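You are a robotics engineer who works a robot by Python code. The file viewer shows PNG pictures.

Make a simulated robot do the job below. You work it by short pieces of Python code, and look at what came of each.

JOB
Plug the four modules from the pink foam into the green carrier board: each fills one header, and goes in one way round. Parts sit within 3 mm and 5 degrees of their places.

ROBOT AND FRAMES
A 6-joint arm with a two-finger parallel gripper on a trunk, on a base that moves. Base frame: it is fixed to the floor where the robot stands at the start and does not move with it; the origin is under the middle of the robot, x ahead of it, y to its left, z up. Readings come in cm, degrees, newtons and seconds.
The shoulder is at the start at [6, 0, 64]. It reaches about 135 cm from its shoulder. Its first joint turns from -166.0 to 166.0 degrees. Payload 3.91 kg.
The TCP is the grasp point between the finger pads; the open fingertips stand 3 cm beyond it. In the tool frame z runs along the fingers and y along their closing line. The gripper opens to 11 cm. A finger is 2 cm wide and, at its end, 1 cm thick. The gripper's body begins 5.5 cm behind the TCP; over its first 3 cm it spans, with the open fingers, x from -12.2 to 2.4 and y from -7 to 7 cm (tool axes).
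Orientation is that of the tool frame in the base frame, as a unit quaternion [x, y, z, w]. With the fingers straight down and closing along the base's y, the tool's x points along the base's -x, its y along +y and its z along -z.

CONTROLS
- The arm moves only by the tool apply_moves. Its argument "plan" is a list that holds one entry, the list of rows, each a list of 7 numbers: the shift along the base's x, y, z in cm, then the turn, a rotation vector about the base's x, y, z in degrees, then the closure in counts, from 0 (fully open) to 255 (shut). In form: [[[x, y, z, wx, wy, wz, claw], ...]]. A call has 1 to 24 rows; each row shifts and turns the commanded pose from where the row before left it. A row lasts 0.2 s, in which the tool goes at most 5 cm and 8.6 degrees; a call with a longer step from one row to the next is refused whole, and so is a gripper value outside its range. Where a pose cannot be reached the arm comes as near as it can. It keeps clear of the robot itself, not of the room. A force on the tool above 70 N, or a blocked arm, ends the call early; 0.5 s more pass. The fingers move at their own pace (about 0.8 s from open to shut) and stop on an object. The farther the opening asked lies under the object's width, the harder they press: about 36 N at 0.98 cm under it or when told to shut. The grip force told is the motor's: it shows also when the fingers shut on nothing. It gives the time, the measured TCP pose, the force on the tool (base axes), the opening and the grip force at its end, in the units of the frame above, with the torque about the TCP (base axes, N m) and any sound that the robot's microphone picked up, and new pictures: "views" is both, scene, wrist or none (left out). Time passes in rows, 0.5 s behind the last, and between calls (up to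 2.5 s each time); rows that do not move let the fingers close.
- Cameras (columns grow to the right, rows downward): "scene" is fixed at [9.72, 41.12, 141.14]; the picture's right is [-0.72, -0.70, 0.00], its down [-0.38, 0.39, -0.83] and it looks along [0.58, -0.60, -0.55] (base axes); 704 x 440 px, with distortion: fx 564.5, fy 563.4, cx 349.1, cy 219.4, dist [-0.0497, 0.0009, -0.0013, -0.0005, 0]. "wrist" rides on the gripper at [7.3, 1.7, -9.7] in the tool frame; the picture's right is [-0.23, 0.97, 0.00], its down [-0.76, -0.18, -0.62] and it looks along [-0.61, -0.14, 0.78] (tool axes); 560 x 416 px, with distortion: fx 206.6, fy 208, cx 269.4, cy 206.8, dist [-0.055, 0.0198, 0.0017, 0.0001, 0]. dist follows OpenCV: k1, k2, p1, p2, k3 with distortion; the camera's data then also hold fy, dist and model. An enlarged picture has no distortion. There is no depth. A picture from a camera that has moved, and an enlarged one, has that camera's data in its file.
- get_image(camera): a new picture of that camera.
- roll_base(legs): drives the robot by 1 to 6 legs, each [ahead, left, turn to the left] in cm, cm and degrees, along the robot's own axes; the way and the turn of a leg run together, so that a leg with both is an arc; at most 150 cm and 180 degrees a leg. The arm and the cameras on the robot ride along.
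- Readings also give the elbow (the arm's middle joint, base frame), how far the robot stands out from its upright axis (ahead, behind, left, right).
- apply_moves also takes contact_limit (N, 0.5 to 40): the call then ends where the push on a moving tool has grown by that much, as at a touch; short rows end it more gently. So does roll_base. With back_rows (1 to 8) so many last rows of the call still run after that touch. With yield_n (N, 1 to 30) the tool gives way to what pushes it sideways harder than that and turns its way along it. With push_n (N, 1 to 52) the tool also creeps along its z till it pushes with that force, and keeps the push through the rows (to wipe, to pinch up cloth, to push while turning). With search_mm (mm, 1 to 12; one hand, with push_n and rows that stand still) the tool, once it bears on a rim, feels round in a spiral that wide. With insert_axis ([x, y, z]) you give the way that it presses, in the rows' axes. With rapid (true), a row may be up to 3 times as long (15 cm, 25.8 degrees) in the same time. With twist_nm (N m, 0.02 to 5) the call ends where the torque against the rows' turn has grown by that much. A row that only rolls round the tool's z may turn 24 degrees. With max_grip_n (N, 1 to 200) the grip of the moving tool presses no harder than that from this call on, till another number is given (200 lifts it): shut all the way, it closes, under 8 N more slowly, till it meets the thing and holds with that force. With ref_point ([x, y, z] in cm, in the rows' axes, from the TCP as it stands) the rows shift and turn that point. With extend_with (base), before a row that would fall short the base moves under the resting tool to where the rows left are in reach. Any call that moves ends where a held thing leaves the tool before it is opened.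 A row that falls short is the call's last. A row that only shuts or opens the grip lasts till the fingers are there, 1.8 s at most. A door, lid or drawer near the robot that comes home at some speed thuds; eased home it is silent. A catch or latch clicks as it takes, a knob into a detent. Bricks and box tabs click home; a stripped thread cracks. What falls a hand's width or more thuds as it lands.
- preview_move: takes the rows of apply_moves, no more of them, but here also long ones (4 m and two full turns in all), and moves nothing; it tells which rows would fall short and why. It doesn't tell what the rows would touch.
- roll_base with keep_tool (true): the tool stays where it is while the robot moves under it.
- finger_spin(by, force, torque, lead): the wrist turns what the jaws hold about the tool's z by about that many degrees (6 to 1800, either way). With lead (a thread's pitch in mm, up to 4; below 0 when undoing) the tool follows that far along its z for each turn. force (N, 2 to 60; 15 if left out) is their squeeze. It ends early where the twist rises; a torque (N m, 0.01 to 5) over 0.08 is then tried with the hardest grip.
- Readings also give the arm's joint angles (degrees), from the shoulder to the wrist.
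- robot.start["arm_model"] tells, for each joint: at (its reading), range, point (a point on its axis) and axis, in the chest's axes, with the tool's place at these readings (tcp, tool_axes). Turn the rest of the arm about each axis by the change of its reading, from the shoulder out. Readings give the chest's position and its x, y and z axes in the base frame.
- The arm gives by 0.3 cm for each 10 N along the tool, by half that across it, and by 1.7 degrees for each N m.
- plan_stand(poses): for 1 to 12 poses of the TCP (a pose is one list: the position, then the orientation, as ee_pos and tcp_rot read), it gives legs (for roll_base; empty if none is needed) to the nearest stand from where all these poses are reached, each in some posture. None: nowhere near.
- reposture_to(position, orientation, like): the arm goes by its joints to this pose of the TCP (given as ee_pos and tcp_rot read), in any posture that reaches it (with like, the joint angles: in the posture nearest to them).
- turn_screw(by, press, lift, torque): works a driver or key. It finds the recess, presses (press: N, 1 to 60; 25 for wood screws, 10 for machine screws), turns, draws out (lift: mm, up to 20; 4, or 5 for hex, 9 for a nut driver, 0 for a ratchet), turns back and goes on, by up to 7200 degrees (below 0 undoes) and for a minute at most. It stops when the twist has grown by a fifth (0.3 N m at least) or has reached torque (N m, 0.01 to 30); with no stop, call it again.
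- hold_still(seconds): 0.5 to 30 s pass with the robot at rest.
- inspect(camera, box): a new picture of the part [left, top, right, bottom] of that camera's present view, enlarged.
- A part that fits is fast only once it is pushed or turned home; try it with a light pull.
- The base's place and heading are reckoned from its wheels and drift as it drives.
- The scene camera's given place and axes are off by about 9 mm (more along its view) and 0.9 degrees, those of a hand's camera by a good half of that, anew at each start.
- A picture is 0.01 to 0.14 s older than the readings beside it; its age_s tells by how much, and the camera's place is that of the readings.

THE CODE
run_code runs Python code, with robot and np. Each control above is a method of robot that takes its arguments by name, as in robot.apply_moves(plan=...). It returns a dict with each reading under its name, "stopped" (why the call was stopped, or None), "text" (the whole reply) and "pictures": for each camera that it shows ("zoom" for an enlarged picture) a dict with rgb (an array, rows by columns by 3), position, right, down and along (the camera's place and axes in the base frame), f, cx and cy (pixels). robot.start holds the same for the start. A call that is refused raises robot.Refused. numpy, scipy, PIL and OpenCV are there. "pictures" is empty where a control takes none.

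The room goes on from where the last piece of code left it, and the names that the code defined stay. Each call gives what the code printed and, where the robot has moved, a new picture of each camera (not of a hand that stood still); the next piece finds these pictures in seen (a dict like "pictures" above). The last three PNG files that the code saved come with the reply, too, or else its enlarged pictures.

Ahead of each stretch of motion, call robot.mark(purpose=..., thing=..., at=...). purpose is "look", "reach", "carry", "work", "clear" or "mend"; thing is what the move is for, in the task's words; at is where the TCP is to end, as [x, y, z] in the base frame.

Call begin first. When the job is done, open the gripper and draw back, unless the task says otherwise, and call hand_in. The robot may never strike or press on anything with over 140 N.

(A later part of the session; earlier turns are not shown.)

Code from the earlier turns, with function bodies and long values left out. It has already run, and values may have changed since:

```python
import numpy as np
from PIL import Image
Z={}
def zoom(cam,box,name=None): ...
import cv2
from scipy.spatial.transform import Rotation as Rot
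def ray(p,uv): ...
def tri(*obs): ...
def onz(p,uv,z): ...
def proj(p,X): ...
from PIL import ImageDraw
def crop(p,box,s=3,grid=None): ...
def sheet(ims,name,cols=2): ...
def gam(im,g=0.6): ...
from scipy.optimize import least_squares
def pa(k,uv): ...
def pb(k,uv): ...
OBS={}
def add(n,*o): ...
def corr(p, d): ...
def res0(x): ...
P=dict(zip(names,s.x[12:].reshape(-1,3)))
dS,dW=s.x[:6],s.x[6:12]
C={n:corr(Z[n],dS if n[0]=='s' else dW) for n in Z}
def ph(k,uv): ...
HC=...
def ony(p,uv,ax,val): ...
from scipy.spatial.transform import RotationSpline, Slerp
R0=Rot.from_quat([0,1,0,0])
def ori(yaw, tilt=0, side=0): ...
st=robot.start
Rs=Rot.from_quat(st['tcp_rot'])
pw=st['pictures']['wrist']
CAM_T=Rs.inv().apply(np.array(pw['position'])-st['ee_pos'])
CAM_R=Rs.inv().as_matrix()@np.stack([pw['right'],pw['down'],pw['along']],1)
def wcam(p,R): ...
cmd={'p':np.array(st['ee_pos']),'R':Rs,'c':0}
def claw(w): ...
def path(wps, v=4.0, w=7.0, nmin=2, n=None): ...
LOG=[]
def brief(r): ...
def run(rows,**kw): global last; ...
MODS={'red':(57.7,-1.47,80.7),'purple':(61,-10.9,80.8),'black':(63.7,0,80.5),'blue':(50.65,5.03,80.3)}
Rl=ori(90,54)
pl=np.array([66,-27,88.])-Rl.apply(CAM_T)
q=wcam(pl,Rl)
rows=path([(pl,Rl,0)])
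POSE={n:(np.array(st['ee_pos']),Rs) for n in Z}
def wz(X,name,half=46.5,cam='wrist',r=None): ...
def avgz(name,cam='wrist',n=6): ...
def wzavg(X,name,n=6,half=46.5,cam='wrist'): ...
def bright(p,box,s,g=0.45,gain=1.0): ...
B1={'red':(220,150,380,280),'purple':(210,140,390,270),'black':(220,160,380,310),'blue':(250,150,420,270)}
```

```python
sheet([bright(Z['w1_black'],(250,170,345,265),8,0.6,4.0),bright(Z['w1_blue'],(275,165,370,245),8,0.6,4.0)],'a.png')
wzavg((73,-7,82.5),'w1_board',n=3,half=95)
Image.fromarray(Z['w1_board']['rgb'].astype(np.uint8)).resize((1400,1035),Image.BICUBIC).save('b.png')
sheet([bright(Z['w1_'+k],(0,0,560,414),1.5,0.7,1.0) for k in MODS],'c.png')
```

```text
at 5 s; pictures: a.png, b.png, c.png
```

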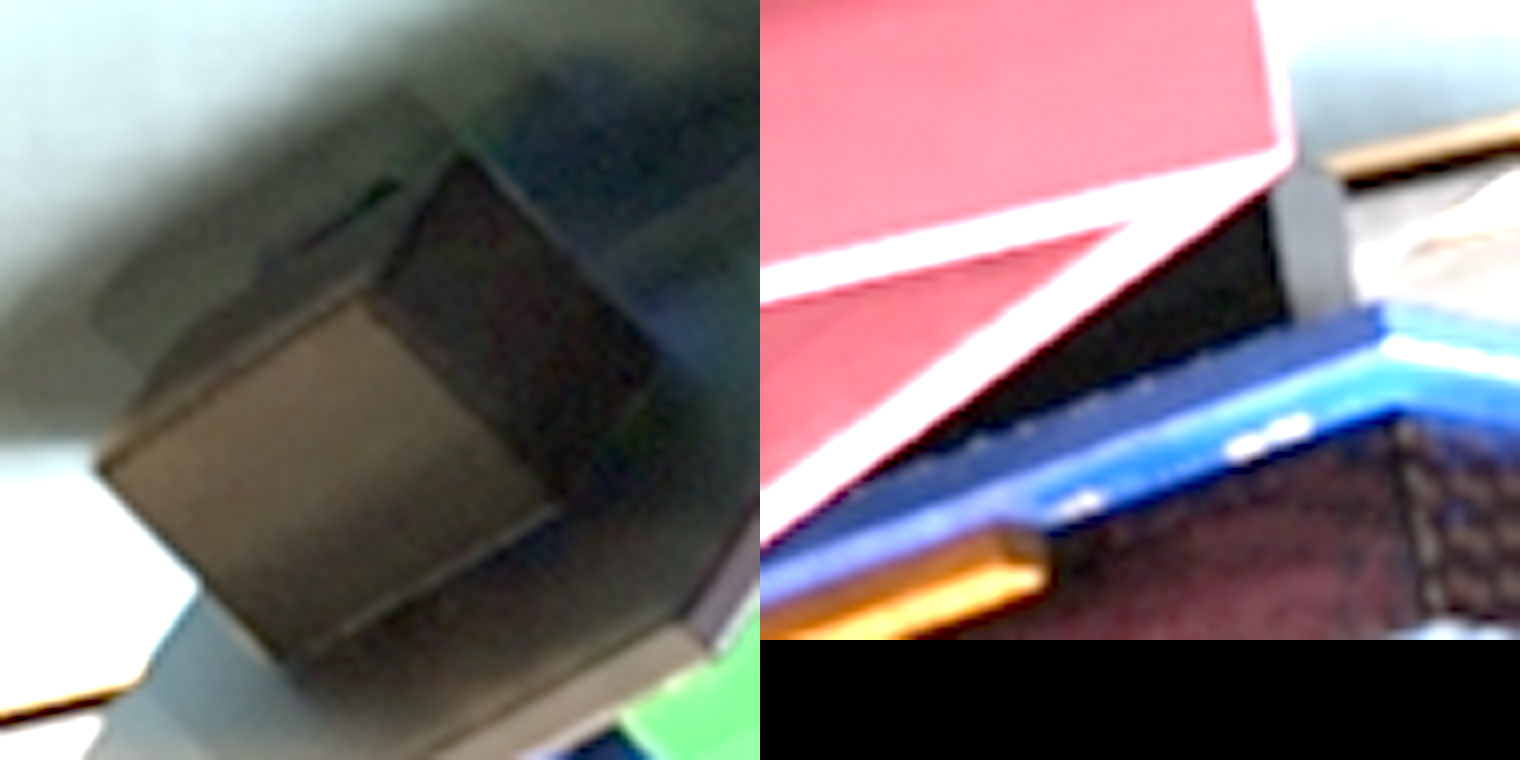

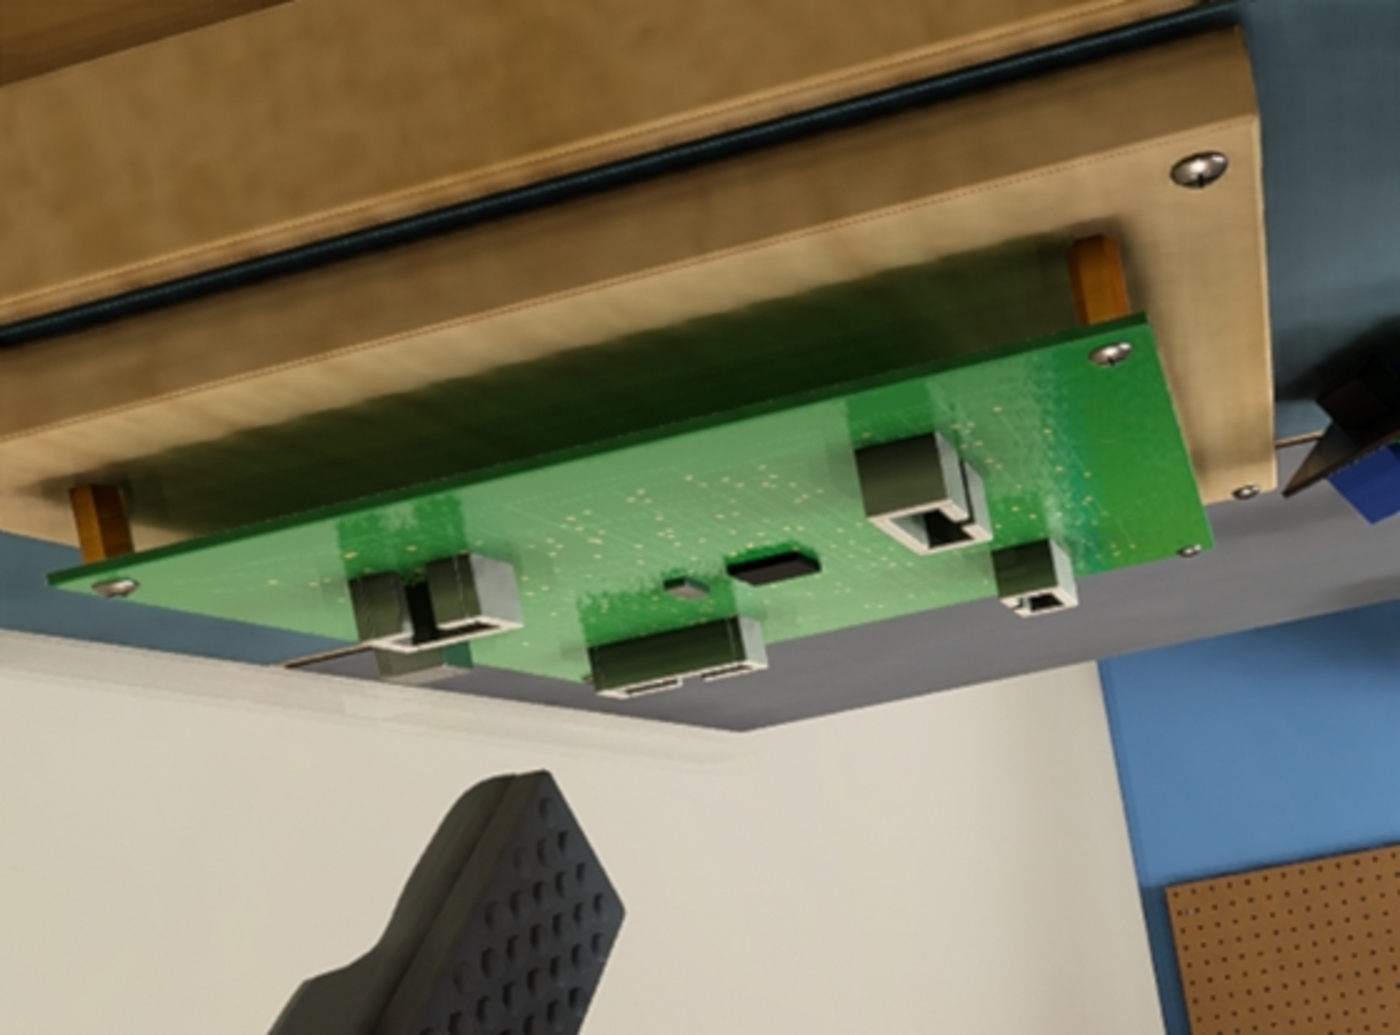

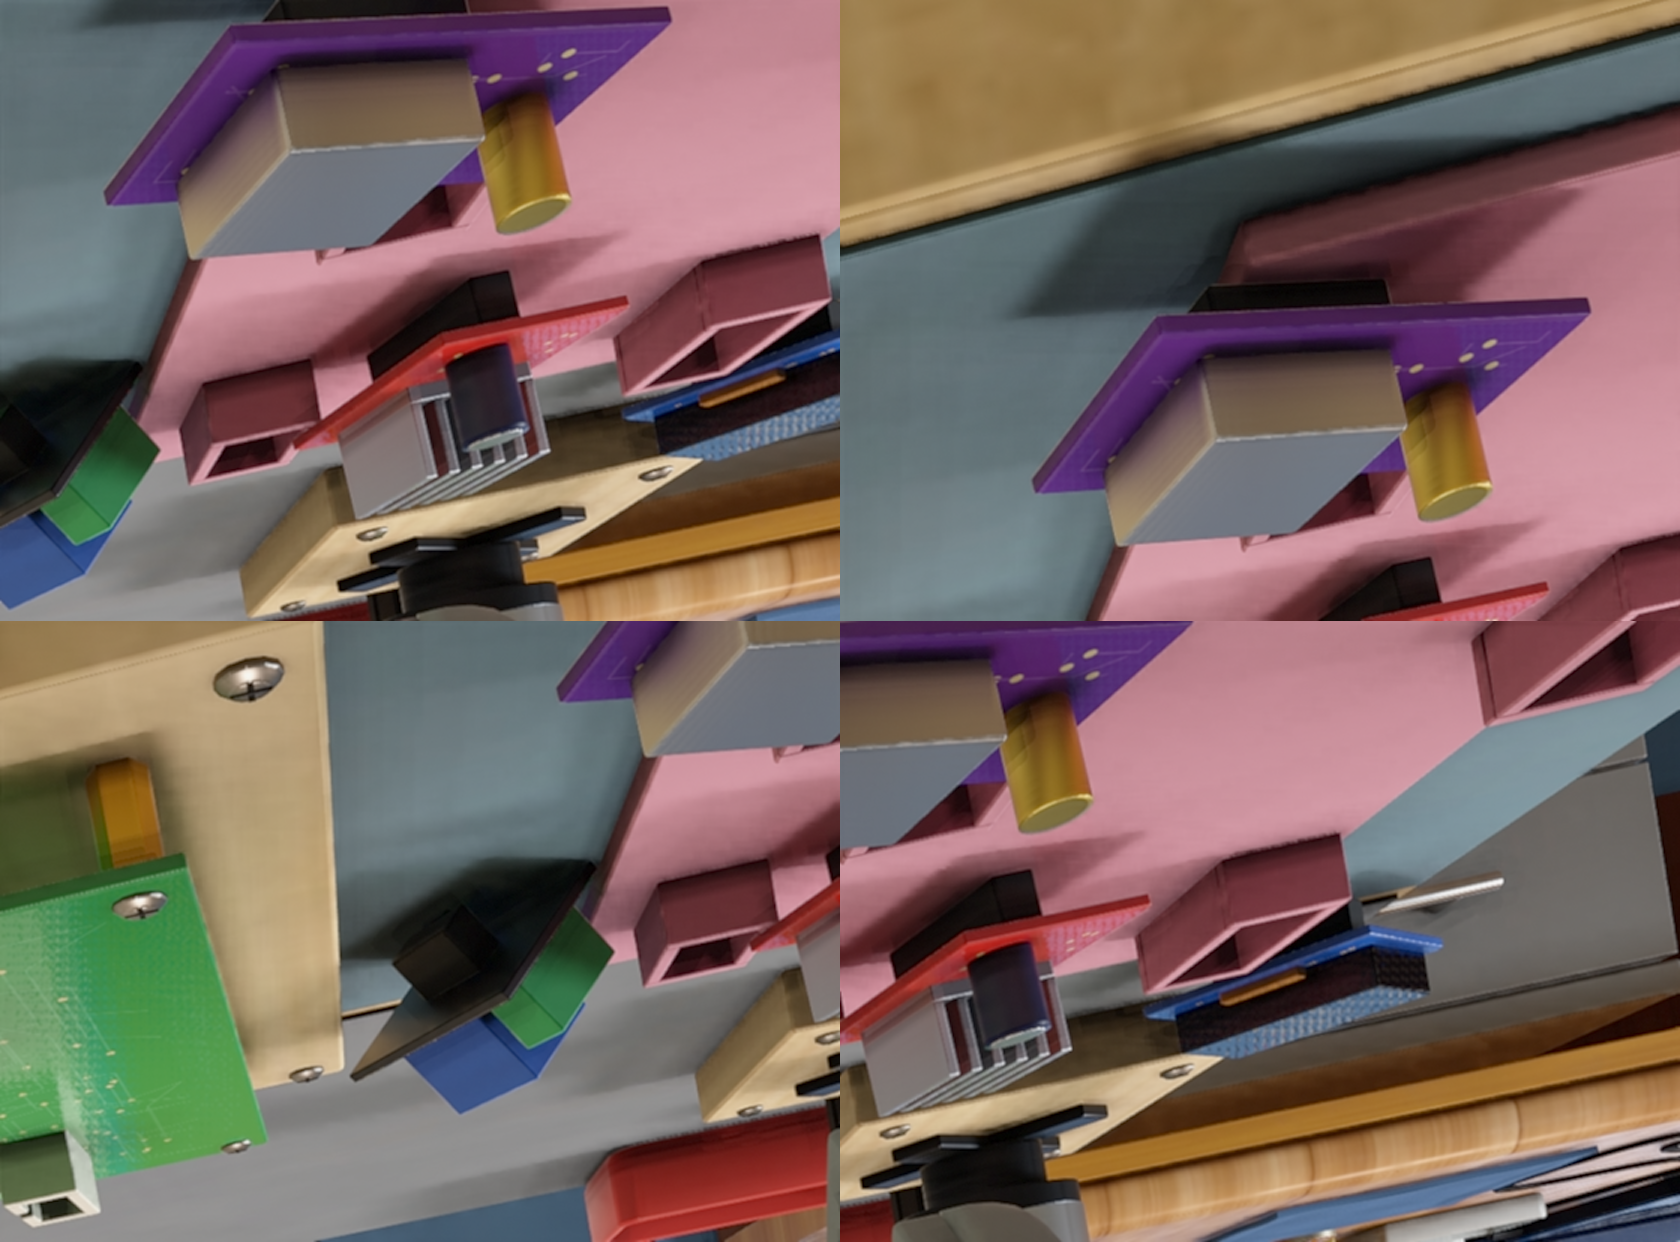

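```python
def pc(k,uv,s=1.5):
    name,off={0:('w1_red',(0,0)),1:('w1_purple',(840,0)),2:('w1_black',(0,621)),3:('w1_blue',(840,621))}[k]
    return name,((uv[0]-off[0]+.5)/s-.5,(uv[1]-off[1]+.5)/s-.5)
for n,k,uv in [('pD',1,(1166,333)),('pC',1,(1590,312)),('pA',1,(1037,492)),('pc2',1,(1217,439)),('pc3',1,(1404,426)),('pc1',1,(1121,545)),('psma',1,(1457,502)),
 ('rD',0,(443,346)),('rC',0,(629,305)),('rA',0,(297,449)),('rcap',0,(499,438)),
 ('kA',2,(357,1081)),('kB',2,(510,998)),('kC',2,(597,867)),('kr1',2,(461,1113)),('kr2',2,(538,1077)),('kr3',2,(585,1005)),('kg1',2,(531,1047)),('kg2',2,(561,1029)),('kg3',2,(613,952)),
 ('bA',3,(1147,1018)),('bB',3,(1371,936)),('bC',3,(1442,947)),('bd2',3,(1379,988)),('bd3',3,(1429,990)),
 ('base_nm',2,(250,681)),('s_nm',2,(139,908)),('s_np',2,(235,1148)),('pscrew',3,(1177,1072))]: add(n,pc(k,uv))
add('pD',pb(2,(90,876)));add('rD',pb(1,(515,362)));add('kC',pb(0,(110,90)))
def pbd(uv): return 'w1_board',((uv[0]+.5)/2.5-.5,(uv[1]+.5)/2.5-.5)
add('s_fm',pbd((114,589)))
# header top corners; index: 0..3 as in HC
for k in HC:
    for j,uv in enumerate(HC[k]): add(f'h{k}{j}',('s_board',ph(k,uv)))
# h0: 0=(+x,+y) 1=(+x,-y) 2=(-x,-y) 3=(-x,+y)
for n,uv in [('h01',(866,518)),('h02',(950,499)),('h03',(993,540)),('h00',(922,555)),('h11',(999,601)),('h12',(1060,587)),('h13',(1078,605)),('h10',(1024,617)),
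             ('h21',(361,642)),('h22',(479,617)),('h23',(523,627)),('h31',(595,691)),('h32',(746,659)),('h33',(768,666))]: add(n,pbd(uv))
for n,uv in [('h01',(135,201)),('h02',(134,171)),('h03',(206,156)),('h11',(334,158)),('h12',(333,127)),('h13',(396,113)),('h10',(392,145))]: pass
# board corners
add('c_nm',('s_board',(685,205)),('w_board',(80,110)),pbd((1146,322)))
add('c_np',('w_board',(452,30)),pbd((1214,546)))
add('c_fm',('s_board',(379,19)),('w_board',(93,389)),pbd((48,584)))
# fingertips seen by the scene camera
zoom('scene',[295,185,412,258],'s1_hand');POSE['s1_hand']=POSE['w1_red']
zoom('scene',[380,55,497,128],'dummy');del Z['dummy']
def cam_of(n,dS,dW,dp=None):
    q=corr(Z[n],dS if n[0]=='s' else dW)
    if dp is not None and n[0]=='w':
        p0=POSE[n][0];Rr=Rot.from_rotvec(np.radians(dp[3:]))
        q['position']=p0+dp[:3]+Rr.apply(q['position']-p0)
        for a in('right','down','along'):q[a]=Rr.apply(q[a])
    return q
def BA(verbose=True,sp=0.04,sr=0.08):
    global dS,dW,P,DP,C
    names=[n for n in OBS if len({i.split('_')[0] for i,_ in OBS[n]})>1]
    grp=sorted({i.split('_')[0] for n in names for i,_ in OBS[n] if i[0]=='w'});G=len(grp)
    used={i for n in names for i,_ in OBS[n]}
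    by={i:([k for k,n in enumerate(names) for j,_ in OBS[n] if j==i],np.array([uv for n in names for j,uv in OBS[n] if j==i])) for i in sorted(used)}
    def cams(x,ns): return {n:cam_of(n,x[:6],x[6:12],x[12+6*grp.index(n.split('_')[0]):][:6] if n.split('_')[0] in grp else None) for n in ns}
    def res(x):
        Cc=cams(x,used);X=x[12+6*G:].reshape(-1,3);r=[]
        for i,(ix,uv) in by.items(): r.append(((proj(Cc[i],X[ix])-uv)/0.7).ravel())
        r.append(x[:6]/[.5,.5,.9,.52,.52,.52]);r.append(x[6:12]/[.3,.3,.4,.3,.3,.3]);r.append(x[12:12+6*G]/np.tile([sp]*3+[sr]*3,G))
        Pp=dict(zip(names,X))
        r.append([(Pp['s_nm'][2]-Pp['s_np'][2])/.04,(Pp['s_nm'][2]-Pp['s_fm'][2])/.04])
        return np.concatenate(r)
    x0=np.r_[dS,dW,np.zeros(6*G),np.concatenate([tri(*[(cam_of(i,dS,dW),uv) for i,uv in OBS[n]])[0] for n in names])]
    s=least_squares(res,x0,loss='soft_l1',f_scale=1.5,max_nfev=40)
    dS,dW=s.x[:6],s.x[6:12];DP=dict(zip(grp,s.x[12:12+6*G].reshape(-1,6)));P=dict(zip(names,s.x[12+6*G:].reshape(-1,3)));C=cams(s.x,Z)
    cov=np.linalg.inv(s.jac.T@s.jac);sd=np.sqrt(np.diag(cov))
    print('dS',dS,'dW',dW,'sd',sd[6:12],'rms',np.sqrt(np.mean(s.fun**2)));print(DP)
    if verbose:
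        for n in names:print(n,P[n],[round(float(np.linalg.norm(proj(C[i],P[n])[0]-uv)),1) for i,uv in OBS[n]])
BA()
```

```text
dS [ 0.08  0.01  1.25  0.79 -0.94  0.53] dW [-0.08 -0.07 -0.23  0.05 -0.14 -0.16] sd [0.12 0.25 0.15 0.1  0.2  0.11] rms 0.7475890315283246
{'w': array([-0.  , -0.  ,  0.01, -0.  ,  0.03, -0.01]), 'w1': array([ 0.  ,  0.  , -0.  ,  0.02, -0.02, -0.  ])}
kA [65.02  0.71 82.19] [0.4, 0.8, 0.8]
kB [62.99 -2.42 82.18] [0.7, 0.9, 0.7]
kr1 [63.56  1.01 82.92] [1.2, 0.5, 0.6]
kr2 [62.57 -0.55 82.92] [0.3, 1.0, 0.7]
kr3 [61.64  0.1  81.93] [0.4, 0.4, 0.2]
kr4 [62.66  1.64 81.91] [0.4, 0.6]
kg1 [62.67 -1.   82.59] [1.6, 0.8, 2.0]
kg2 [62.28 -1.65 82.56] [0.4, 0.5, 0.3]
kg3 [61.31 -0.99 81.53] [0.8, 0.6, 1.0]
kg4 [61.68 -0.35 81.58] [0.3, 0.4]
rA [59.36 -0.41 81.82] [0.2, 0.7, 0.5]
rB [56.91  0.25 81.66] [0.3, 0.4]
rC [55.91 -3.32 81.62] [0.2, 0.7, 0.3]
rcap [57.61 -3.13 82.85] [0.8, 0.2, 0.5]
pA [ 63.17 -10.96  81.81] [0.6, 0.3, 0.3]
pB [59.48 -9.57 81.87] [0.3, 0.4]
pC [ 58.75 -11.55  81.67] [0.3, 0.7, 0.2]
pc1 [ 62.58 -11.13  82.49] [0.3, 0.5, 0.3]
pc2 [ 62.03 -12.58  82.34] [0.7, 0.4, 0.2]
pc3 [ 60.43 -11.95  82.36] [0.3, 1.6, 0.2]
pc4 [ 60.91 -10.5   82.54] [0.3, 0.3]
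psma [ 59.73 -10.89  82.71] [0.5, 1.0, 0.1]
bA [52.87  4.7  81.32] [0.5, 0.8, 0.8]
bB [50.54  2.31 81.33] [0.3, 0.9, 0.5]
bC [48.42  4.4  81.24] [1.9, 0.6, 2.2]
bd1 [52.3   4.96 81.98] [0.8, 1.1]
bd2 [50.25  2.9  82.02] [0.3, 1.2, 0.4]
bd3 [48.73  4.38 81.97] [1.0, 1.0, 1.6]
bd4 [50.76  6.46 82.  ] [0.9, 1.2]
s_nm [ 67.03 -10.64  82.58] [1.2, 0.6, 0.8]
s_np [67.01  1.86 82.55] [0.8, 0.5, 0.9]
s_fm [ 79.51 -10.66  82.57] [1.1, 0.5, 0.5]
foam_pp [61.24  3.03 80.7 ] [1.0, 2.6]
foam_mp [52.41  2.96 80.73] [1.1, 1.8]
base_nm [ 65.73 -11.96  81.43] [0.5, 0.8, 0.3]
mat [48.85  3.92 80.36] [0.2, 0.2]
proptip [53.41  4.82 86.44] [1.1, 1.5]
pscrew [50.82  8.8  81.61] [0.8, 0.8, 0.3]
pD [ 62.37 -12.95  81.62] [0.1, 0.4]
rD [58.36 -4.01 81.79] [0.4, 1.0]
kC [61.43 -1.44 80.49] [0.3, 0.7]
h00 [70.39 -6.68 83.4 ] [0.1, 0.2]
h01 [70.43 -9.29 83.39] [0.2, 0.3]
h02 [69.36 -9.29 83.39] [0.3, 0.3]
h03 [69.34 -6.69 83.39] [0.4, 0.6]
h10 [70.19  0.29 83.39] [0.1, 0.1]
h11 [70.22 -1.94 83.39] [0.3, 0.5]
h12 [69.15 -1.93 83.38] [0.0, 0.0]
h13 [69.15  0.29 83.37] [0.2, 0.3]
h21 [77.71 -8.71 83.39] [0.5, 0.5]
h22 [75.96 -8.73 83.38] [0.6, 0.6]
h23 [75.94 -7.63 83.39] [0.4, 0.5]
h31 [78.13 -1.17 83.36] [0.3, 0.5]
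h32 [75.15 -1.19 83.35] [0.1, 0.2]
h33 [75.13 -0.09 83.36] [0.1, 0.2]
c_nm [ 66.54 -11.13  82.47] [1.3, 0.8, 0.8]
c_np [66.53  2.3  82.47] [0.0, 0.1]
c_fm [ 79.97 -11.14  82.5 ] [0.6, 0.8, 0.2]
at 5 s; pictures: 049_zoom.png, 050_zoom.png
```

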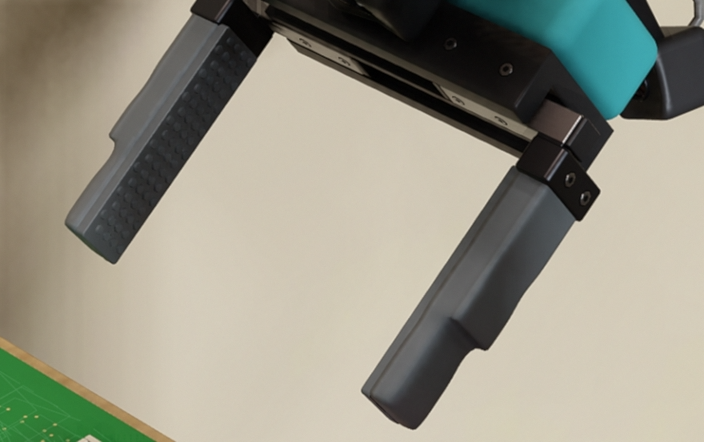

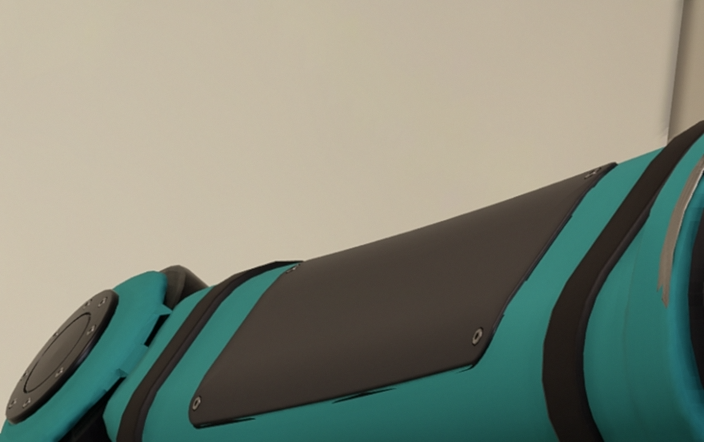

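```python
pe,Re=POSE['w1_red']
def overlay(name,segs,box=None,s=3,g=0.7,gain=1.0,cam=None,pts=()):
    p=cam or C.get(name) or cam_of(name,dS,dW);H,W=Z[name]['rgb'].shape[:2];box=box or (0,0,W,H)
    im=bright(Z[name],box,s,g,gain);d=ImageDraw.Draw(im)
    f=lambda X:[tuple(a) for a in ((proj(p,X)+.5-box[:2])*s-.5)]
    for X,col in segs: d.line(f(X),fill=col,width=1)
    for X,col in pts:
        for u,v in f(X): d.ellipse([u-3,v-3,u+3,v+3],outline=col)
    return im
ims=[]
for sg,nm in((1,'w1_fp'),(-1,'w1_fm')):
    wzavg(pe+Re.apply([0,5.5*sg,2]),nm,n=3)
    X=pe+Re.apply([[1,5.5*sg,0],[1,5.5*sg,3],[-1,5.5*sg,3],[-1,5.5*sg,0]]);X2=pe+Re.apply([[1,5.5*sg,3],[1,6.5*sg,3],[1,6.5*sg,0]])
    ims.append(overlay(nm,[(X,'red'),(X2,'yellow')],box=(130,60,430,360),s=2.5))
sheet(ims,'a.png')
# module frames
def frame(A,B,Cc,D):
    # corners in order; x from edge AB-mid to edge CD-mid
    Q=np.array([A,B,Cc,D]);c=Q.mean(0);x=(Q[2]+Q[3]-Q[0]-Q[1])/2;y=(Q[0]+Q[3]-Q[1]-Q[2])/2
    L,Wd=np.linalg.norm(x),np.linalg.norm(y);x/=L;z=np.cross(x,y);z/=np.linalg.norm(z);y=np.cross(z,x)
    return c,np.stack([x,y,z],1),L,Wd
F={}
F['red']=frame(P['rA'],P['rB'],P['rC'],P['rD'])
F['purple']=frame(P['pD'],P['pA'],P['pB'],P['pC'])
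F['black']=frame(P['kA'],P['kA']+P['kC']-P['kB'],P['kC'],P['kB'])
F['blue']=frame(P['bA'],P['bA']+P['bC']-P['bB'],P['bC'],P['bB'])
for k,(c,M,L,Wd) in F.items():print(k,c,M.T.round(3).tolist(),round(L,2),round(Wd,2))
def inmod(k,name,uv,ax,val):
    c,M,_,_=F[k];o,d=ray(C[name],uv);o=M.T@(o-c);d=M.T@d;return o+d*(val-o[ax])/d[ax]
def pB(k,uv):
    off={'red':(0,0),'purple':(720,0),'black':(0,600),'blue':(720,600)}[k];b=B1[k];return (b[0]+(uv[0]-off[0]+.5)/4-.5,b[1]+(uv[1]-off[1]+.5)/4-.5)
for k,uvs in {'red':[(100,350),(372,146),(476,123)],'purple':[(863,204),(1332,184)],'black':[(168,876),(303,780),(350,717),(400,890),(263,972)],'blue':[(1075,745),(1110,748)]}.items():
    for uv in uvs: print(k,uv,'y=+.32',inmod(k,'w1_'+k,pB(k,uv),1,.32),'y=-.32',inmod(k,'w1_'+k,pB(k,uv),1,-.32))
```

```text
red [57.64 -1.87 81.72] [[-0.269, -0.963, -0.009], [0.961, -0.269, 0.067], [-0.067, 0.01, 0.998]] 3.72 2.55
purple [ 60.94 -11.26  81.74] [[-0.934, 0.356, 0.015], [-0.356, -0.93, -0.09], [-0.019, -0.09, 0.996]] 3.91 2.14
black [63.22 -0.36 81.34] [[-0.544, -0.839, -0.002], [0.617, -0.402, 0.677], [-0.568, 0.367, 0.736]] 3.74 2.5
blue [50.64  4.55 81.28] [[-0.698, -0.716, 0.002], [0.716, -0.698, 0.03], [-0.02, 0.022, 1.0]] 3.34 2.98
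red (100, 350) y=+.32 [-1.19  0.32 -0.9 ] y=-.32 [-2.18 -0.32 -1.17]
red (372, 146) y=+.32 [ 1.28  0.32 -0.89] y=-.32 [ 0.39 -0.32 -1.16]
red (476, 123) y=+.32 [ 2.01  0.32 -0.67] y=-.32 [ 1.15 -0.32 -0.93]
purple (863, 204) y=+.32 [-0.9   0.32 -0.88] y=-.32 [-0.41 -0.32 -1.32]
purple (1332, 184) y=+.32 [ 0.77  0.32 -0.88] y=-.32 [ 1.36 -0.32 -1.32]
black (168, 876) y=+.32 [-0.56  0.32 -0.93] y=-.32 [-1.39 -0.32 -0.71]
black (303, 780) y=+.32 [ 0.74  0.32 -0.97] y=-.32 [-0.04 -0.32 -0.75]
black (350, 717) y=+.32 [ 1.32  0.32 -1.11] y=-.32 [ 0.56 -0.32 -0.9 ]
black (400, 890) y=+.32 [ 0.69  0.32 -0.19] y=-.32 [-0.09 -0.32  0.06]
black (263, 972) y=+.32 [-0.56  0.32 -0.18] y=-.32 [-1.39 -0.32  0.06]
blue (1075, 745) y=+.32 [ 1.07  0.32 -0.86] y=-.32 [ 0.86 -0.32 -0.98]
blue (1110, 748) y=+.32 [ 1.24  0.32 -0.77] y=-.32 [ 1.03 -0.32 -0.89]
at 5 s; pictures: a.png
```

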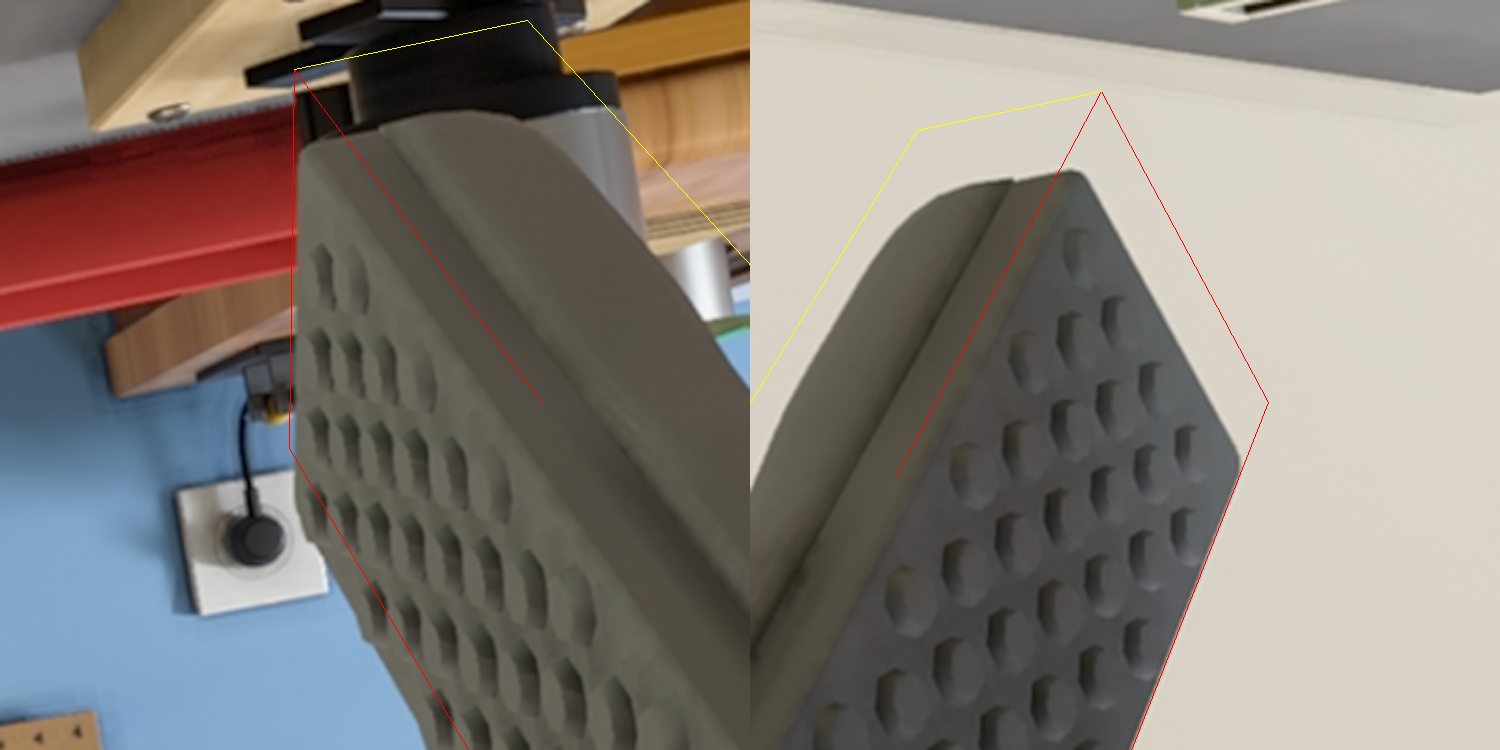

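```python
def pf(uv,off=0): return (130+(uv[0]-off+.5)/2.5-.5,60+(uv[1]+.5)/2.5-.5)
TIPS=[('w1_fp',(1,1),pf((299,152))),('w1_fp',(-1,1),pf((294,515))),('w1_fm',(1,-1),pf((1083,169),750)),('w1_fm',(-1,-1),pf((1243,462),750)),
 ('s_hand',(-1,-1),(451,326)),('s_hand',(1,-1),(490,337)),('s_hand',(1,1),(320,413)),
 ('s1_hand',(-1,-1),(78,237)),('s1_hand',(1,-1),(115,266)),('s1_hand',(-1,1),(359,390))]
FG=np.array([1.,5.5,3.])
def BA(verbose=True,sp=0.04,sr=0.08):
    global dS,dW,P,DP,C,FG
    names=[n for n in OBS if len({i.split('_')[0] for i,_ in OBS[n]})>1]
    grp=sorted({i.split('_')[0] for n in names for i,_ in OBS[n] if i[0]=='w'});G=len(grp)
    used={i for n in names for i,_ in OBS[n]}
    by={i:([k for k,n in enumerate(names) for j,_ in OBS[n] if j==i],np.array([uv for n in names for j,uv in OBS[n] if j==i])) for i in sorted(used)}
    def cams(x,ns): return {n:cam_of(n,x[:6],x[6:12],x[15+6*grp.index(n.split('_')[0]):][:6] if n.split('_')[0] in grp else None) for n in ns}
    def tipres(x):
        r=[]
        for i,(a,b),uv in TIPS:
            X=POSE[i][0]+POSE[i][1].apply(x[12:15]*[a,b,1]);r.append((proj(cam_of(i,x[:6],x[6:12]),X)[0]-uv)/(2. if i[0]=='w' else 1.5))
        return np.array(r)
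    def res(x):
        Cc=cams(x,used);X=x[15+6*G:].reshape(-1,3);r=[]
        for i,(ix,uv) in by.items(): r.append(((proj(Cc[i],X[ix])-uv)/0.7).ravel())
        r.append(x[:6]/[.5,.5,.9,.52,.52,.52]);r.append(x[6:12]/[.3,.3,.4,.3,.3,.3]);r.append(x[15:15+6*G]/np.tile([sp]*3+[sr]*3,G))
        r.append((x[12:15]-[1,5.5,3])/[.1,.03,.25]);r.append(tipres(x).ravel())
        Pp=dict(zip(names,X))
        r.append([(Pp['s_nm'][2]-Pp['s_np'][2])/.04,(Pp['s_nm'][2]-Pp['s_fm'][2])/.04])
        return np.concatenate(r)
    x0=np.r_[dS,dW,FG,np.zeros(6*G),np.concatenate([tri(*[(cam_of(i,dS,dW),uv) for i,uv in OBS[n]])[0] for n in names])]
    s=least_squares(res,x0,loss='soft_l1',f_scale=1.5,max_nfev=40)
    dS,dW,FG=s.x[:6],s.x[6:12],s.x[12:15];DP=dict(zip(grp,s.x[15:15+6*G].reshape(-1,6)));P=dict(zip(names,s.x[15+6*G:].reshape(-1,3)));C=cams(s.x,Z)
    cov=np.linalg.inv(s.jac.T@s.jac);sd=np.sqrt(np.diag(cov))
    print('dS',dS,'dW',dW,'FG',FG,'sd',sd[6:15],'rms',np.sqrt(np.mean(s.fun**2)));print(DP);print('tips',tipres(s.x).round(1).tolist())
    if verbose:
        for n in names:
            if verbose is True or n.startswith(verbose):print(n,P[n],[round(float(np.linalg.norm(proj(C[i],P[n])[0]-uv)),1) for i,uv in OBS[n]])
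BA(('s_','h','pA','pB','pC','pD','mat'))
```

```text
dS [ 0.27  0.26  1.06  0.75 -1.02  0.64] dW [-0.03 -0.42 -0.22 -0.03 -0.14 -0.2 ] FG [0.97 5.55 2.96] sd [0.04 0.07 0.07 0.09 0.15 0.08 0.01 0.02 0.1 ] rms 0.7538205499471193
{'w': array([ 0.01, -0.02,  0.02,  0.01,  0.  , -0.06]), 'w1': array([-0.01, -0.01,  0.02,  0.01, -0.03,  0.01])}
tips [[-0.2, -0.4], [-0.3, -0.5], [-0.1, -0.2], [0.6, 0.5], [0.6, 0.1], [-0.3, -0.1], [0.5, -0.7], [2.2, -0.8], [-0.9, -0.4], [-0.5, 0.4]]
pA [ 63.05 -10.88  81.5 ] [0.6, 0.3, 0.3]
pB [59.35 -9.48 81.56] [0.3, 0.4]
pC [ 58.61 -11.47  81.36] [0.3, 0.6, 0.2]
s_nm [ 66.92 -10.56  82.28] [1.3, 0.5, 0.7]
s_np [66.91  1.97 82.26] [0.7, 0.6, 0.9]
s_fm [ 79.45 -10.57  82.28] [1.1, 0.6, 0.6]
mat [48.7   4.04 80.04] [0.1, 0.2]
pD [ 62.25 -12.87  81.31] [0.1, 0.4]
h00 [70.29 -6.58 83.11] [0.1, 0.2]
h01 [70.33 -9.21 83.1 ] [0.2, 0.2]
h02 [69.26 -9.2  83.09] [0.2, 0.3]
h03 [69.24 -6.59 83.1 ] [0.4, 0.6]
h10 [70.1   0.4  83.11] [0.0, 0.1]
h11 [70.12 -1.83 83.1 ] [0.3, 0.4]
h12 [69.05 -1.83 83.1 ] [0.0, 0.1]
h13 [69.05  0.4  83.09] [0.1, 0.2]
h21 [77.64 -8.62 83.11] [0.4, 0.5]
h22 [75.87 -8.64 83.1 ] [0.6, 0.7]
h23 [75.86 -7.54 83.1 ] [0.4, 0.5]
h31 [78.06 -1.07 83.08] [0.3, 0.5]
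h32 [75.07 -1.08 83.07] [0.2, 0.3]
h33 [75.05  0.02 83.08] [0.1, 0.1]
at 5 s; pictures: none, as the robot has not moved
```

```python
def frames():
    F['red']=frame(P['rA'],P['rB'],P['rC'],P['rD']);F['purple']=frame(P['pD'],P['pA'],P['pB'],P['pC'])
    F['black']=frame(P['kA'],P['kA']+P['kC']-P['kB'],P['kC'],P['kB']);F['blue']=frame(P['bA'],P['bA']+P['bC']-P['bB'],P['bC'],P['bB'])
frames()
PL={'red':2.5,'purple':1.73,'black':1.3,'blue':2.12}
def boxsegs(c,M,lo,hi,col):
    (a,b,e),(A,B,E)=lo,hi
    L=[[(a,b,e),(A,b,e),(A,B,e),(a,B,e),(a,b,e)],[(a,b,E),(A,b,E),(A,B,E),(a,B,E),(a,b,E)]]+[[(x,y,e),(x,y,E)] for x in(a,A) for y in(b,B)]
    return [(c+np.array(l)@M.T,col) for l in L]
ims=[]
for k in MODS:
    c,M,L,Wd=F[k];print(k,c,L,Wd)
    sg=boxsegs(c,M,(-PL[k]/2,-.3,-.9),(PL[k]/2,.3,-.16),'yellow')+boxsegs(c,M,(-.18,.3,-.9),(.18,.48,-.16),'red')+boxsegs(c,M,(-.18,-.48,-.9),(.18,-.3,-.16),'cyan')+boxsegs(c,M,(-L/2,-Wd/2,-.16),(L/2,Wd/2,0),'lime')
    ims.append(overlay('w1_'+k,sg,B1[k],4,0.5,2.0))
sheet(ims,'a.png')
```

```text
red [57.5  -1.77 81.42] 3.725972683643624 2.5516571467654625
purple [ 60.82 -11.17  81.43] 3.9228988121965593 2.142396177970791
black [63.11 -0.26 81.04] 3.7485781489014576 2.5065311700935644
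blue [50.5   4.67 80.98] 3.3480704641399077 2.9834358027914987
at 5 s; pictures: a.png
```

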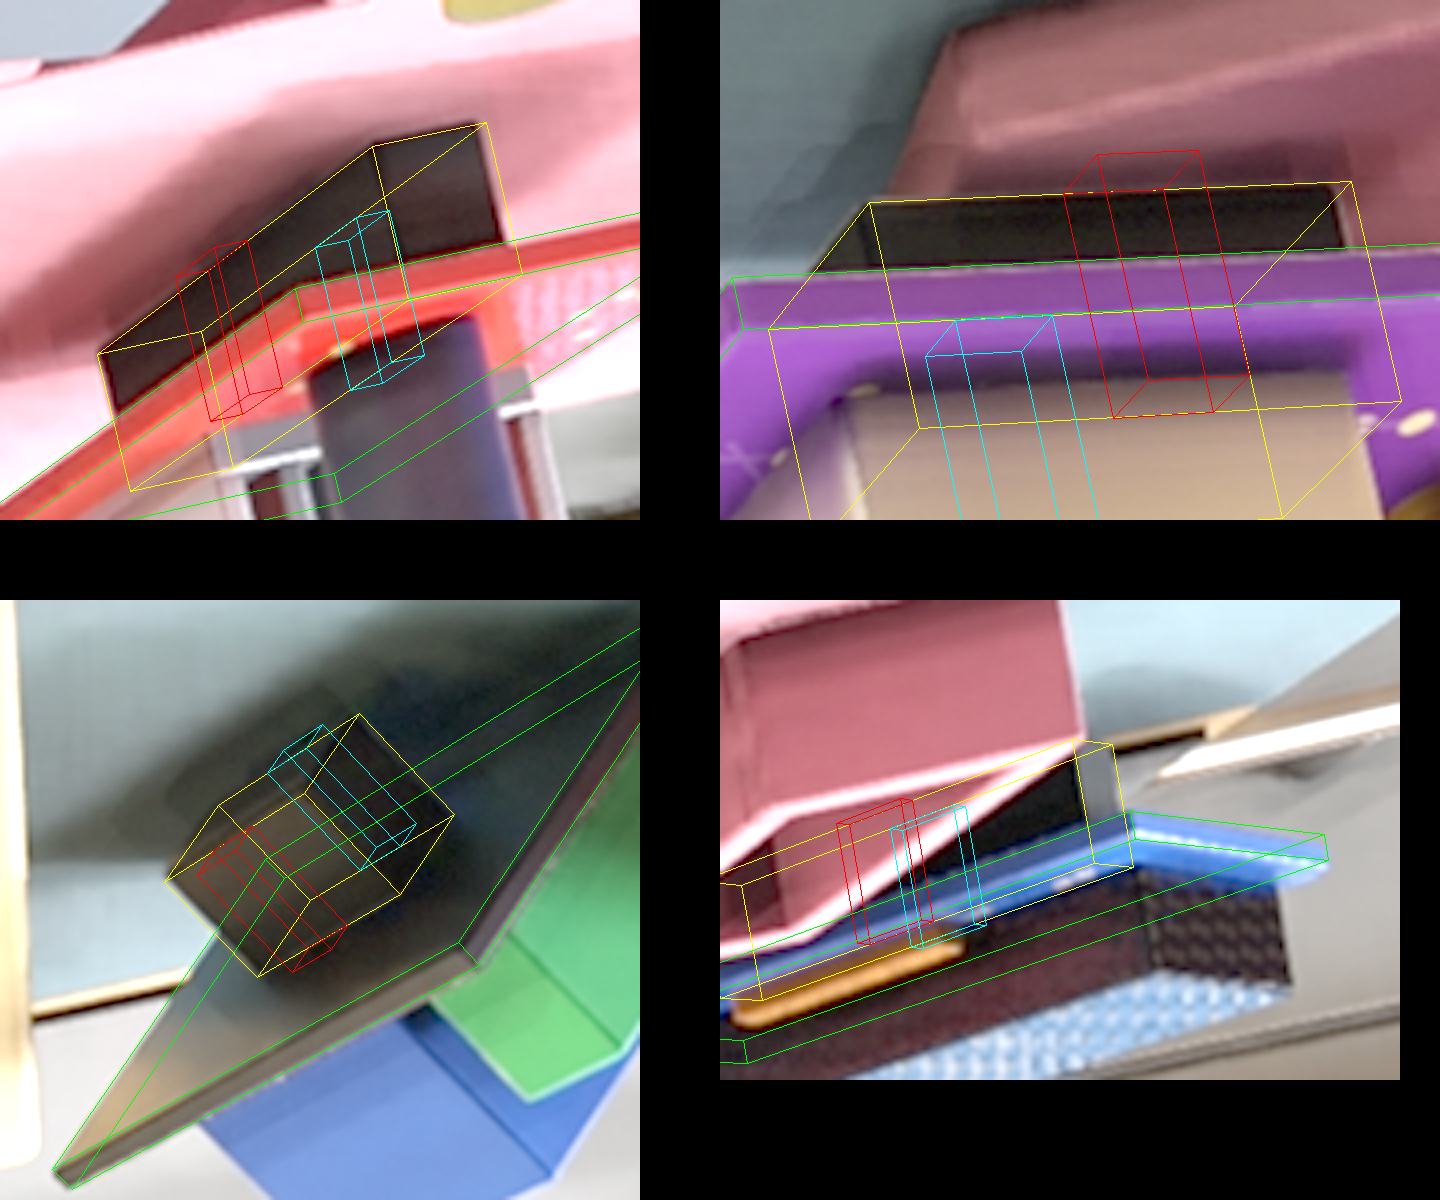

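```python
sheet([bright(Z['s_foam'],(370,100,520,220),4),bright(Z['w_foam'],(90,205,240,325),4),bright(Z['s_foam'],(120,270,270,390),4),bright(Z['w_foam'],(345,140,495,260),4)],'a.png')
for nm,im,pts in [('+x-y','s_foam',[(383,166),(447,124),(491,147),(424,189)]),('+x+y','s_foam',[(137,330),(201,287),(243,313),(178,357)])]:
    print(nm,np.array([onz(C[im],uv,81.37) for uv in pts]))
print(tri((C['s_foam'],(178,357)),(C['w_foam'],(455,166))),tri((C['s_foam'],(137,330)),(C['w_foam'],(448,211))),tri((C['s_foam'],(383,166)),(C['w_foam'],(191,278))))
for yaw,t,cp in [(80,35,(62,-22.5,90.5)),(78,30,(61.5,-22,91.5)),(78,32,(61.5,-22,91.))]:
    Rm=ori(yaw,t);pm=np.array(cp)-Rm.apply(CAM_T);q=corr(wcam(pm,Rm),dW)
    print(pm,'tip z',(pm+Rm.apply([1,0,3])),proj(q,F['blue'][0]))
    for w in (5.5,2.6): print(' w',w,proj(q,pm+Rm.apply([[1,w,3],[-1,w,3],[1,w+1,3],[1,-w,3]])).round().tolist())
```

```text
+x-y [[ 60.41  -7.45  81.37]
 [ 60.39  -9.87  81.37]
 [ 58.86 -10.    81.37]
 [ 58.96  -7.54  81.37]]
+x+y [[60.41  1.27 81.37]
 [60.42 -0.91 81.37]
 [58.93 -1.   81.37]
 [58.94  1.2  81.37]]
(array([58.94,  1.22, 81.4 ]), [0.02, 0.02]) (array([60.41,  1.24, 81.34]), [0.02, 0.02]) (array([60.61, -7.59, 81.2 ]), [0.04, 0.04])
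[ 65.6  -11.43  86.84] tip z [ 65.75 -10.55  83.81] [[428.06 166.86]]
 w 5.5 [[350.0, 156.0], [350.0, 182.0], [366.0, 153.0], [195.0, 188.0]]
 w 2.6 [[306.0, 165.0], [309.0, 189.0], [321.0, 162.0], [232.0, 180.0]]
[ 65.4  -11.42  86.85] tip z [ 65.54 -10.8   83.75] [[434.31 174.42]]
 w 5.5 [[350.0, 156.0], [350.0, 182.0], [366.0, 153.0], [195.0, 188.0]]
 w 2.6 [[306.0, 165.0], [309.0, 189.0], [321.0, 162.0], [232.0, 180.0]]
[ 65.44 -11.27  86.74] tip z [ 65.59 -10.54  83.67] [[434.84 170.47]]
 w 5.5 [[350.0, 156.0], [350.0, 182.0], [366.0, 153.0], [195.0, 188.0]]
 w 2.6 [[306.0, 165.0], [309.0, 189.0], [321.0, 162.0], [232.0, 180.0]]
at 5 s; pictures: a.png
```

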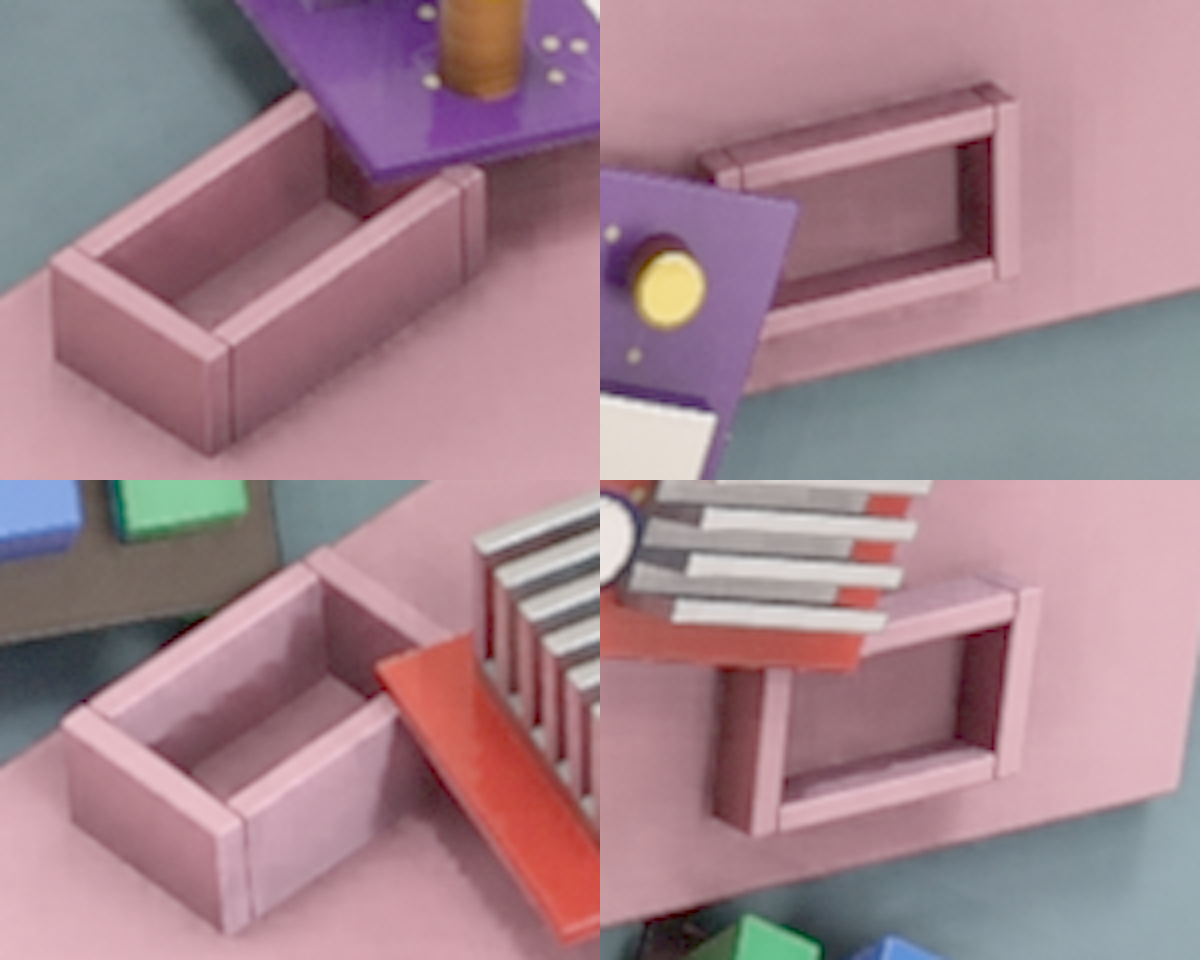

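```python
TIP=2.96
def grasp_pose(k,flip=False,s=0.,depth=0.38,rel=0.):
    # closing along module x; tool x along module +y unless flip; s = shift along module y
    c,M,L,Wd=F[k];sg=-1 if flip else 1
    Rt=np.stack([sg*M[:,1],sg*M[:,0],-M[:,2]],1)
    Rt=Rot.from_rotvec(np.radians(rel)*M[:,0])*Rot.from_matrix(Rt)
    tip=c+s*M[:,1]+depth*Rt.apply([0,0,1]);return tip-Rt.apply([0,0,TIP]),Rt
pg,Rg=grasp_pose('purple',s=0.7);print(pg,(Rg*R0.inv()).as_euler('ZYX',degrees=True))
ppre=pg+Rg.apply([0,0,-2.6]);pm=(cmd['p']+ppre)/2+[0,0,0.2];Rm=Slerp([0,1],Rot.concatenate([cmd['R'],Rg]))(0.5)
print(pm,wcam(pm,Rm)['position'])
robot.mark(purpose='reach',thing='purple module',at=[float(v) for v in pg])
r=run(path([(pm,Rm,claw(8))]),views='both')
wzavg(F['blue'][0],'w2_blue');wzavg(F['red'][0],'w2_red',n=2);wzavg(F['black'][0],'w2_black',n=2)
c,M,L,Wd=F['blue'];k='blue'
sg=boxsegs(c,M,(-PL[k]/2,-.3,-.9),(PL[k]/2,.3,-.16),'yellow')+boxsegs(c,M,(-.18,.3,-.9),(.18,.48,-.16),'red')
sheet([overlay('w2_blue',[],(190,140,370,260),4,0.5,2.5),overlay('w2_blue',sg,(190,140,370,260),4,0.5,2.5)],'a.png')
```

```text
[ 60.52 -12.06  83.93] [69.05 -5.3   0.83]
[ 64.04 -13.61  87.61] [ 60.67 -24.31  92.39]
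{'stopped': None, 't': 7.1, 'ee_pos': [64.11, -13.59, 87.55], 'tcp_rot': [-0.615, 0.746, 0.18, 0.182], 'force': [-0.3, -0.8, 0.0], 'wrist_torque': [-0.02, 0.01, 0.02], 'gripper_width': 8.0, 'finger_force': 0.0, 'joint angles': [22.6, 4.5, 0.0, 108.4, 29.0, 78.1, -110.6]} []
cmd [ 64.04 -13.61  87.61] err [ 0.07  0.02 -0.06] [-0.15 -0.08  0.03]
at 7 s; pictures: scene, wrist, a.png
```

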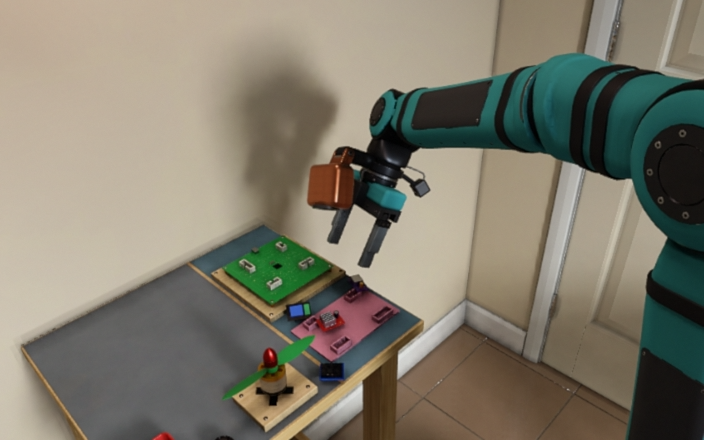

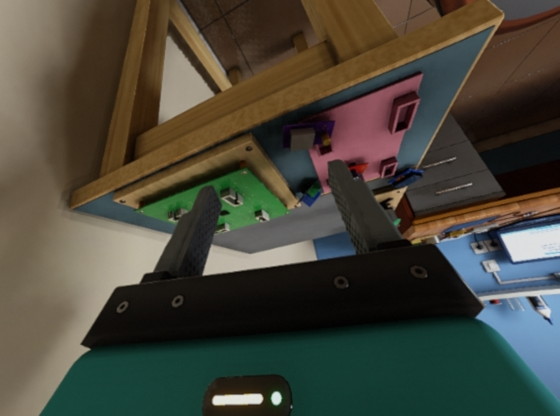

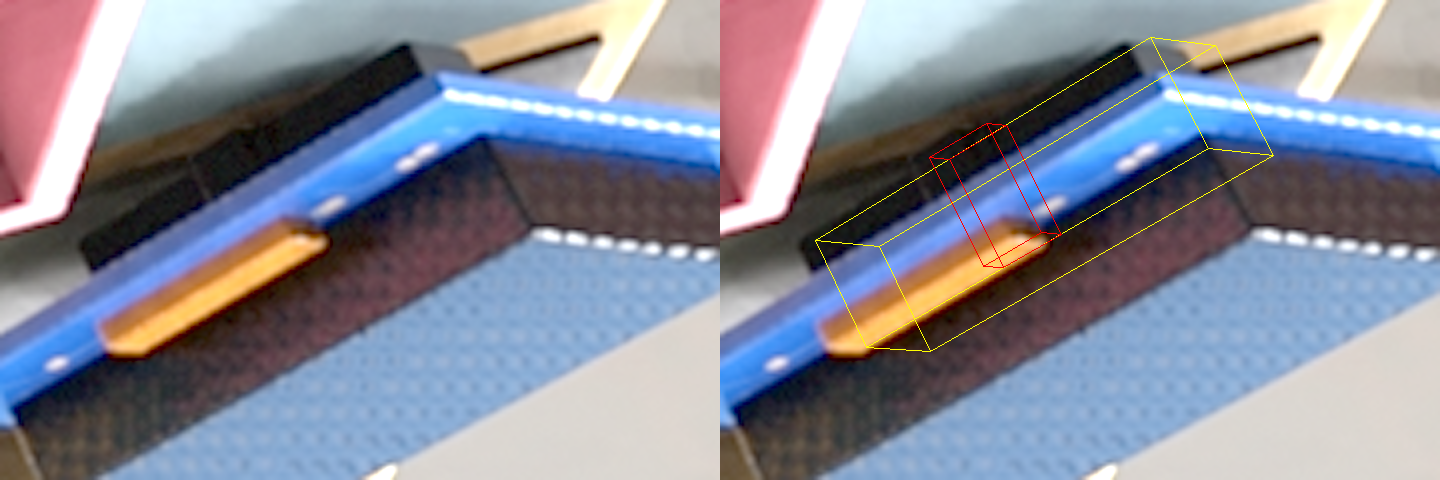

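```python
r=run(path([(ppre,Rg,claw(4.8))]),views='both')
wzavg(F['purple'][0],'w3_purple',n=2,half=50)
c,M,L,Wd=F['purple']
sheet([overlay('w3_purple',boxsegs(c,M,(-L/2,-Wd/2,-.16),(L/2,Wd/2,0),'lime'),s=2.5)],'a.png',1)
wzavg(P['s_nm'],'w3_snm',n=1);wzavg(P['h01'],'w3_h0',n=1);wzavg(F['red'][0],'w3_red',n=1);wzavg(F['black'][0],'w3_black',n=1)
```

```text
{'stopped': None, 't': 9.1, 'ee_pos': [60.45, -12.11, 86.53], 'tcp_rot': [-0.566, 0.823, 0.033, 0.037], 'force': [-0.4, 1.8, 0.5], 'wrist_torque': [0.01, 0.01, 0.0], 'gripper_width': 4.86, 'finger_force': 0.1, 'joint angles': [14.7, -1.6, 0.0, 113.5, 6.1, 68.2, -85.9]} []
cmd [ 60.47 -12.3   86.52] err [-0.02  0.19  0.01] [ 0.27 -0.22 -0.07]
at 9 s; pictures: scene, wrist, a.png
```

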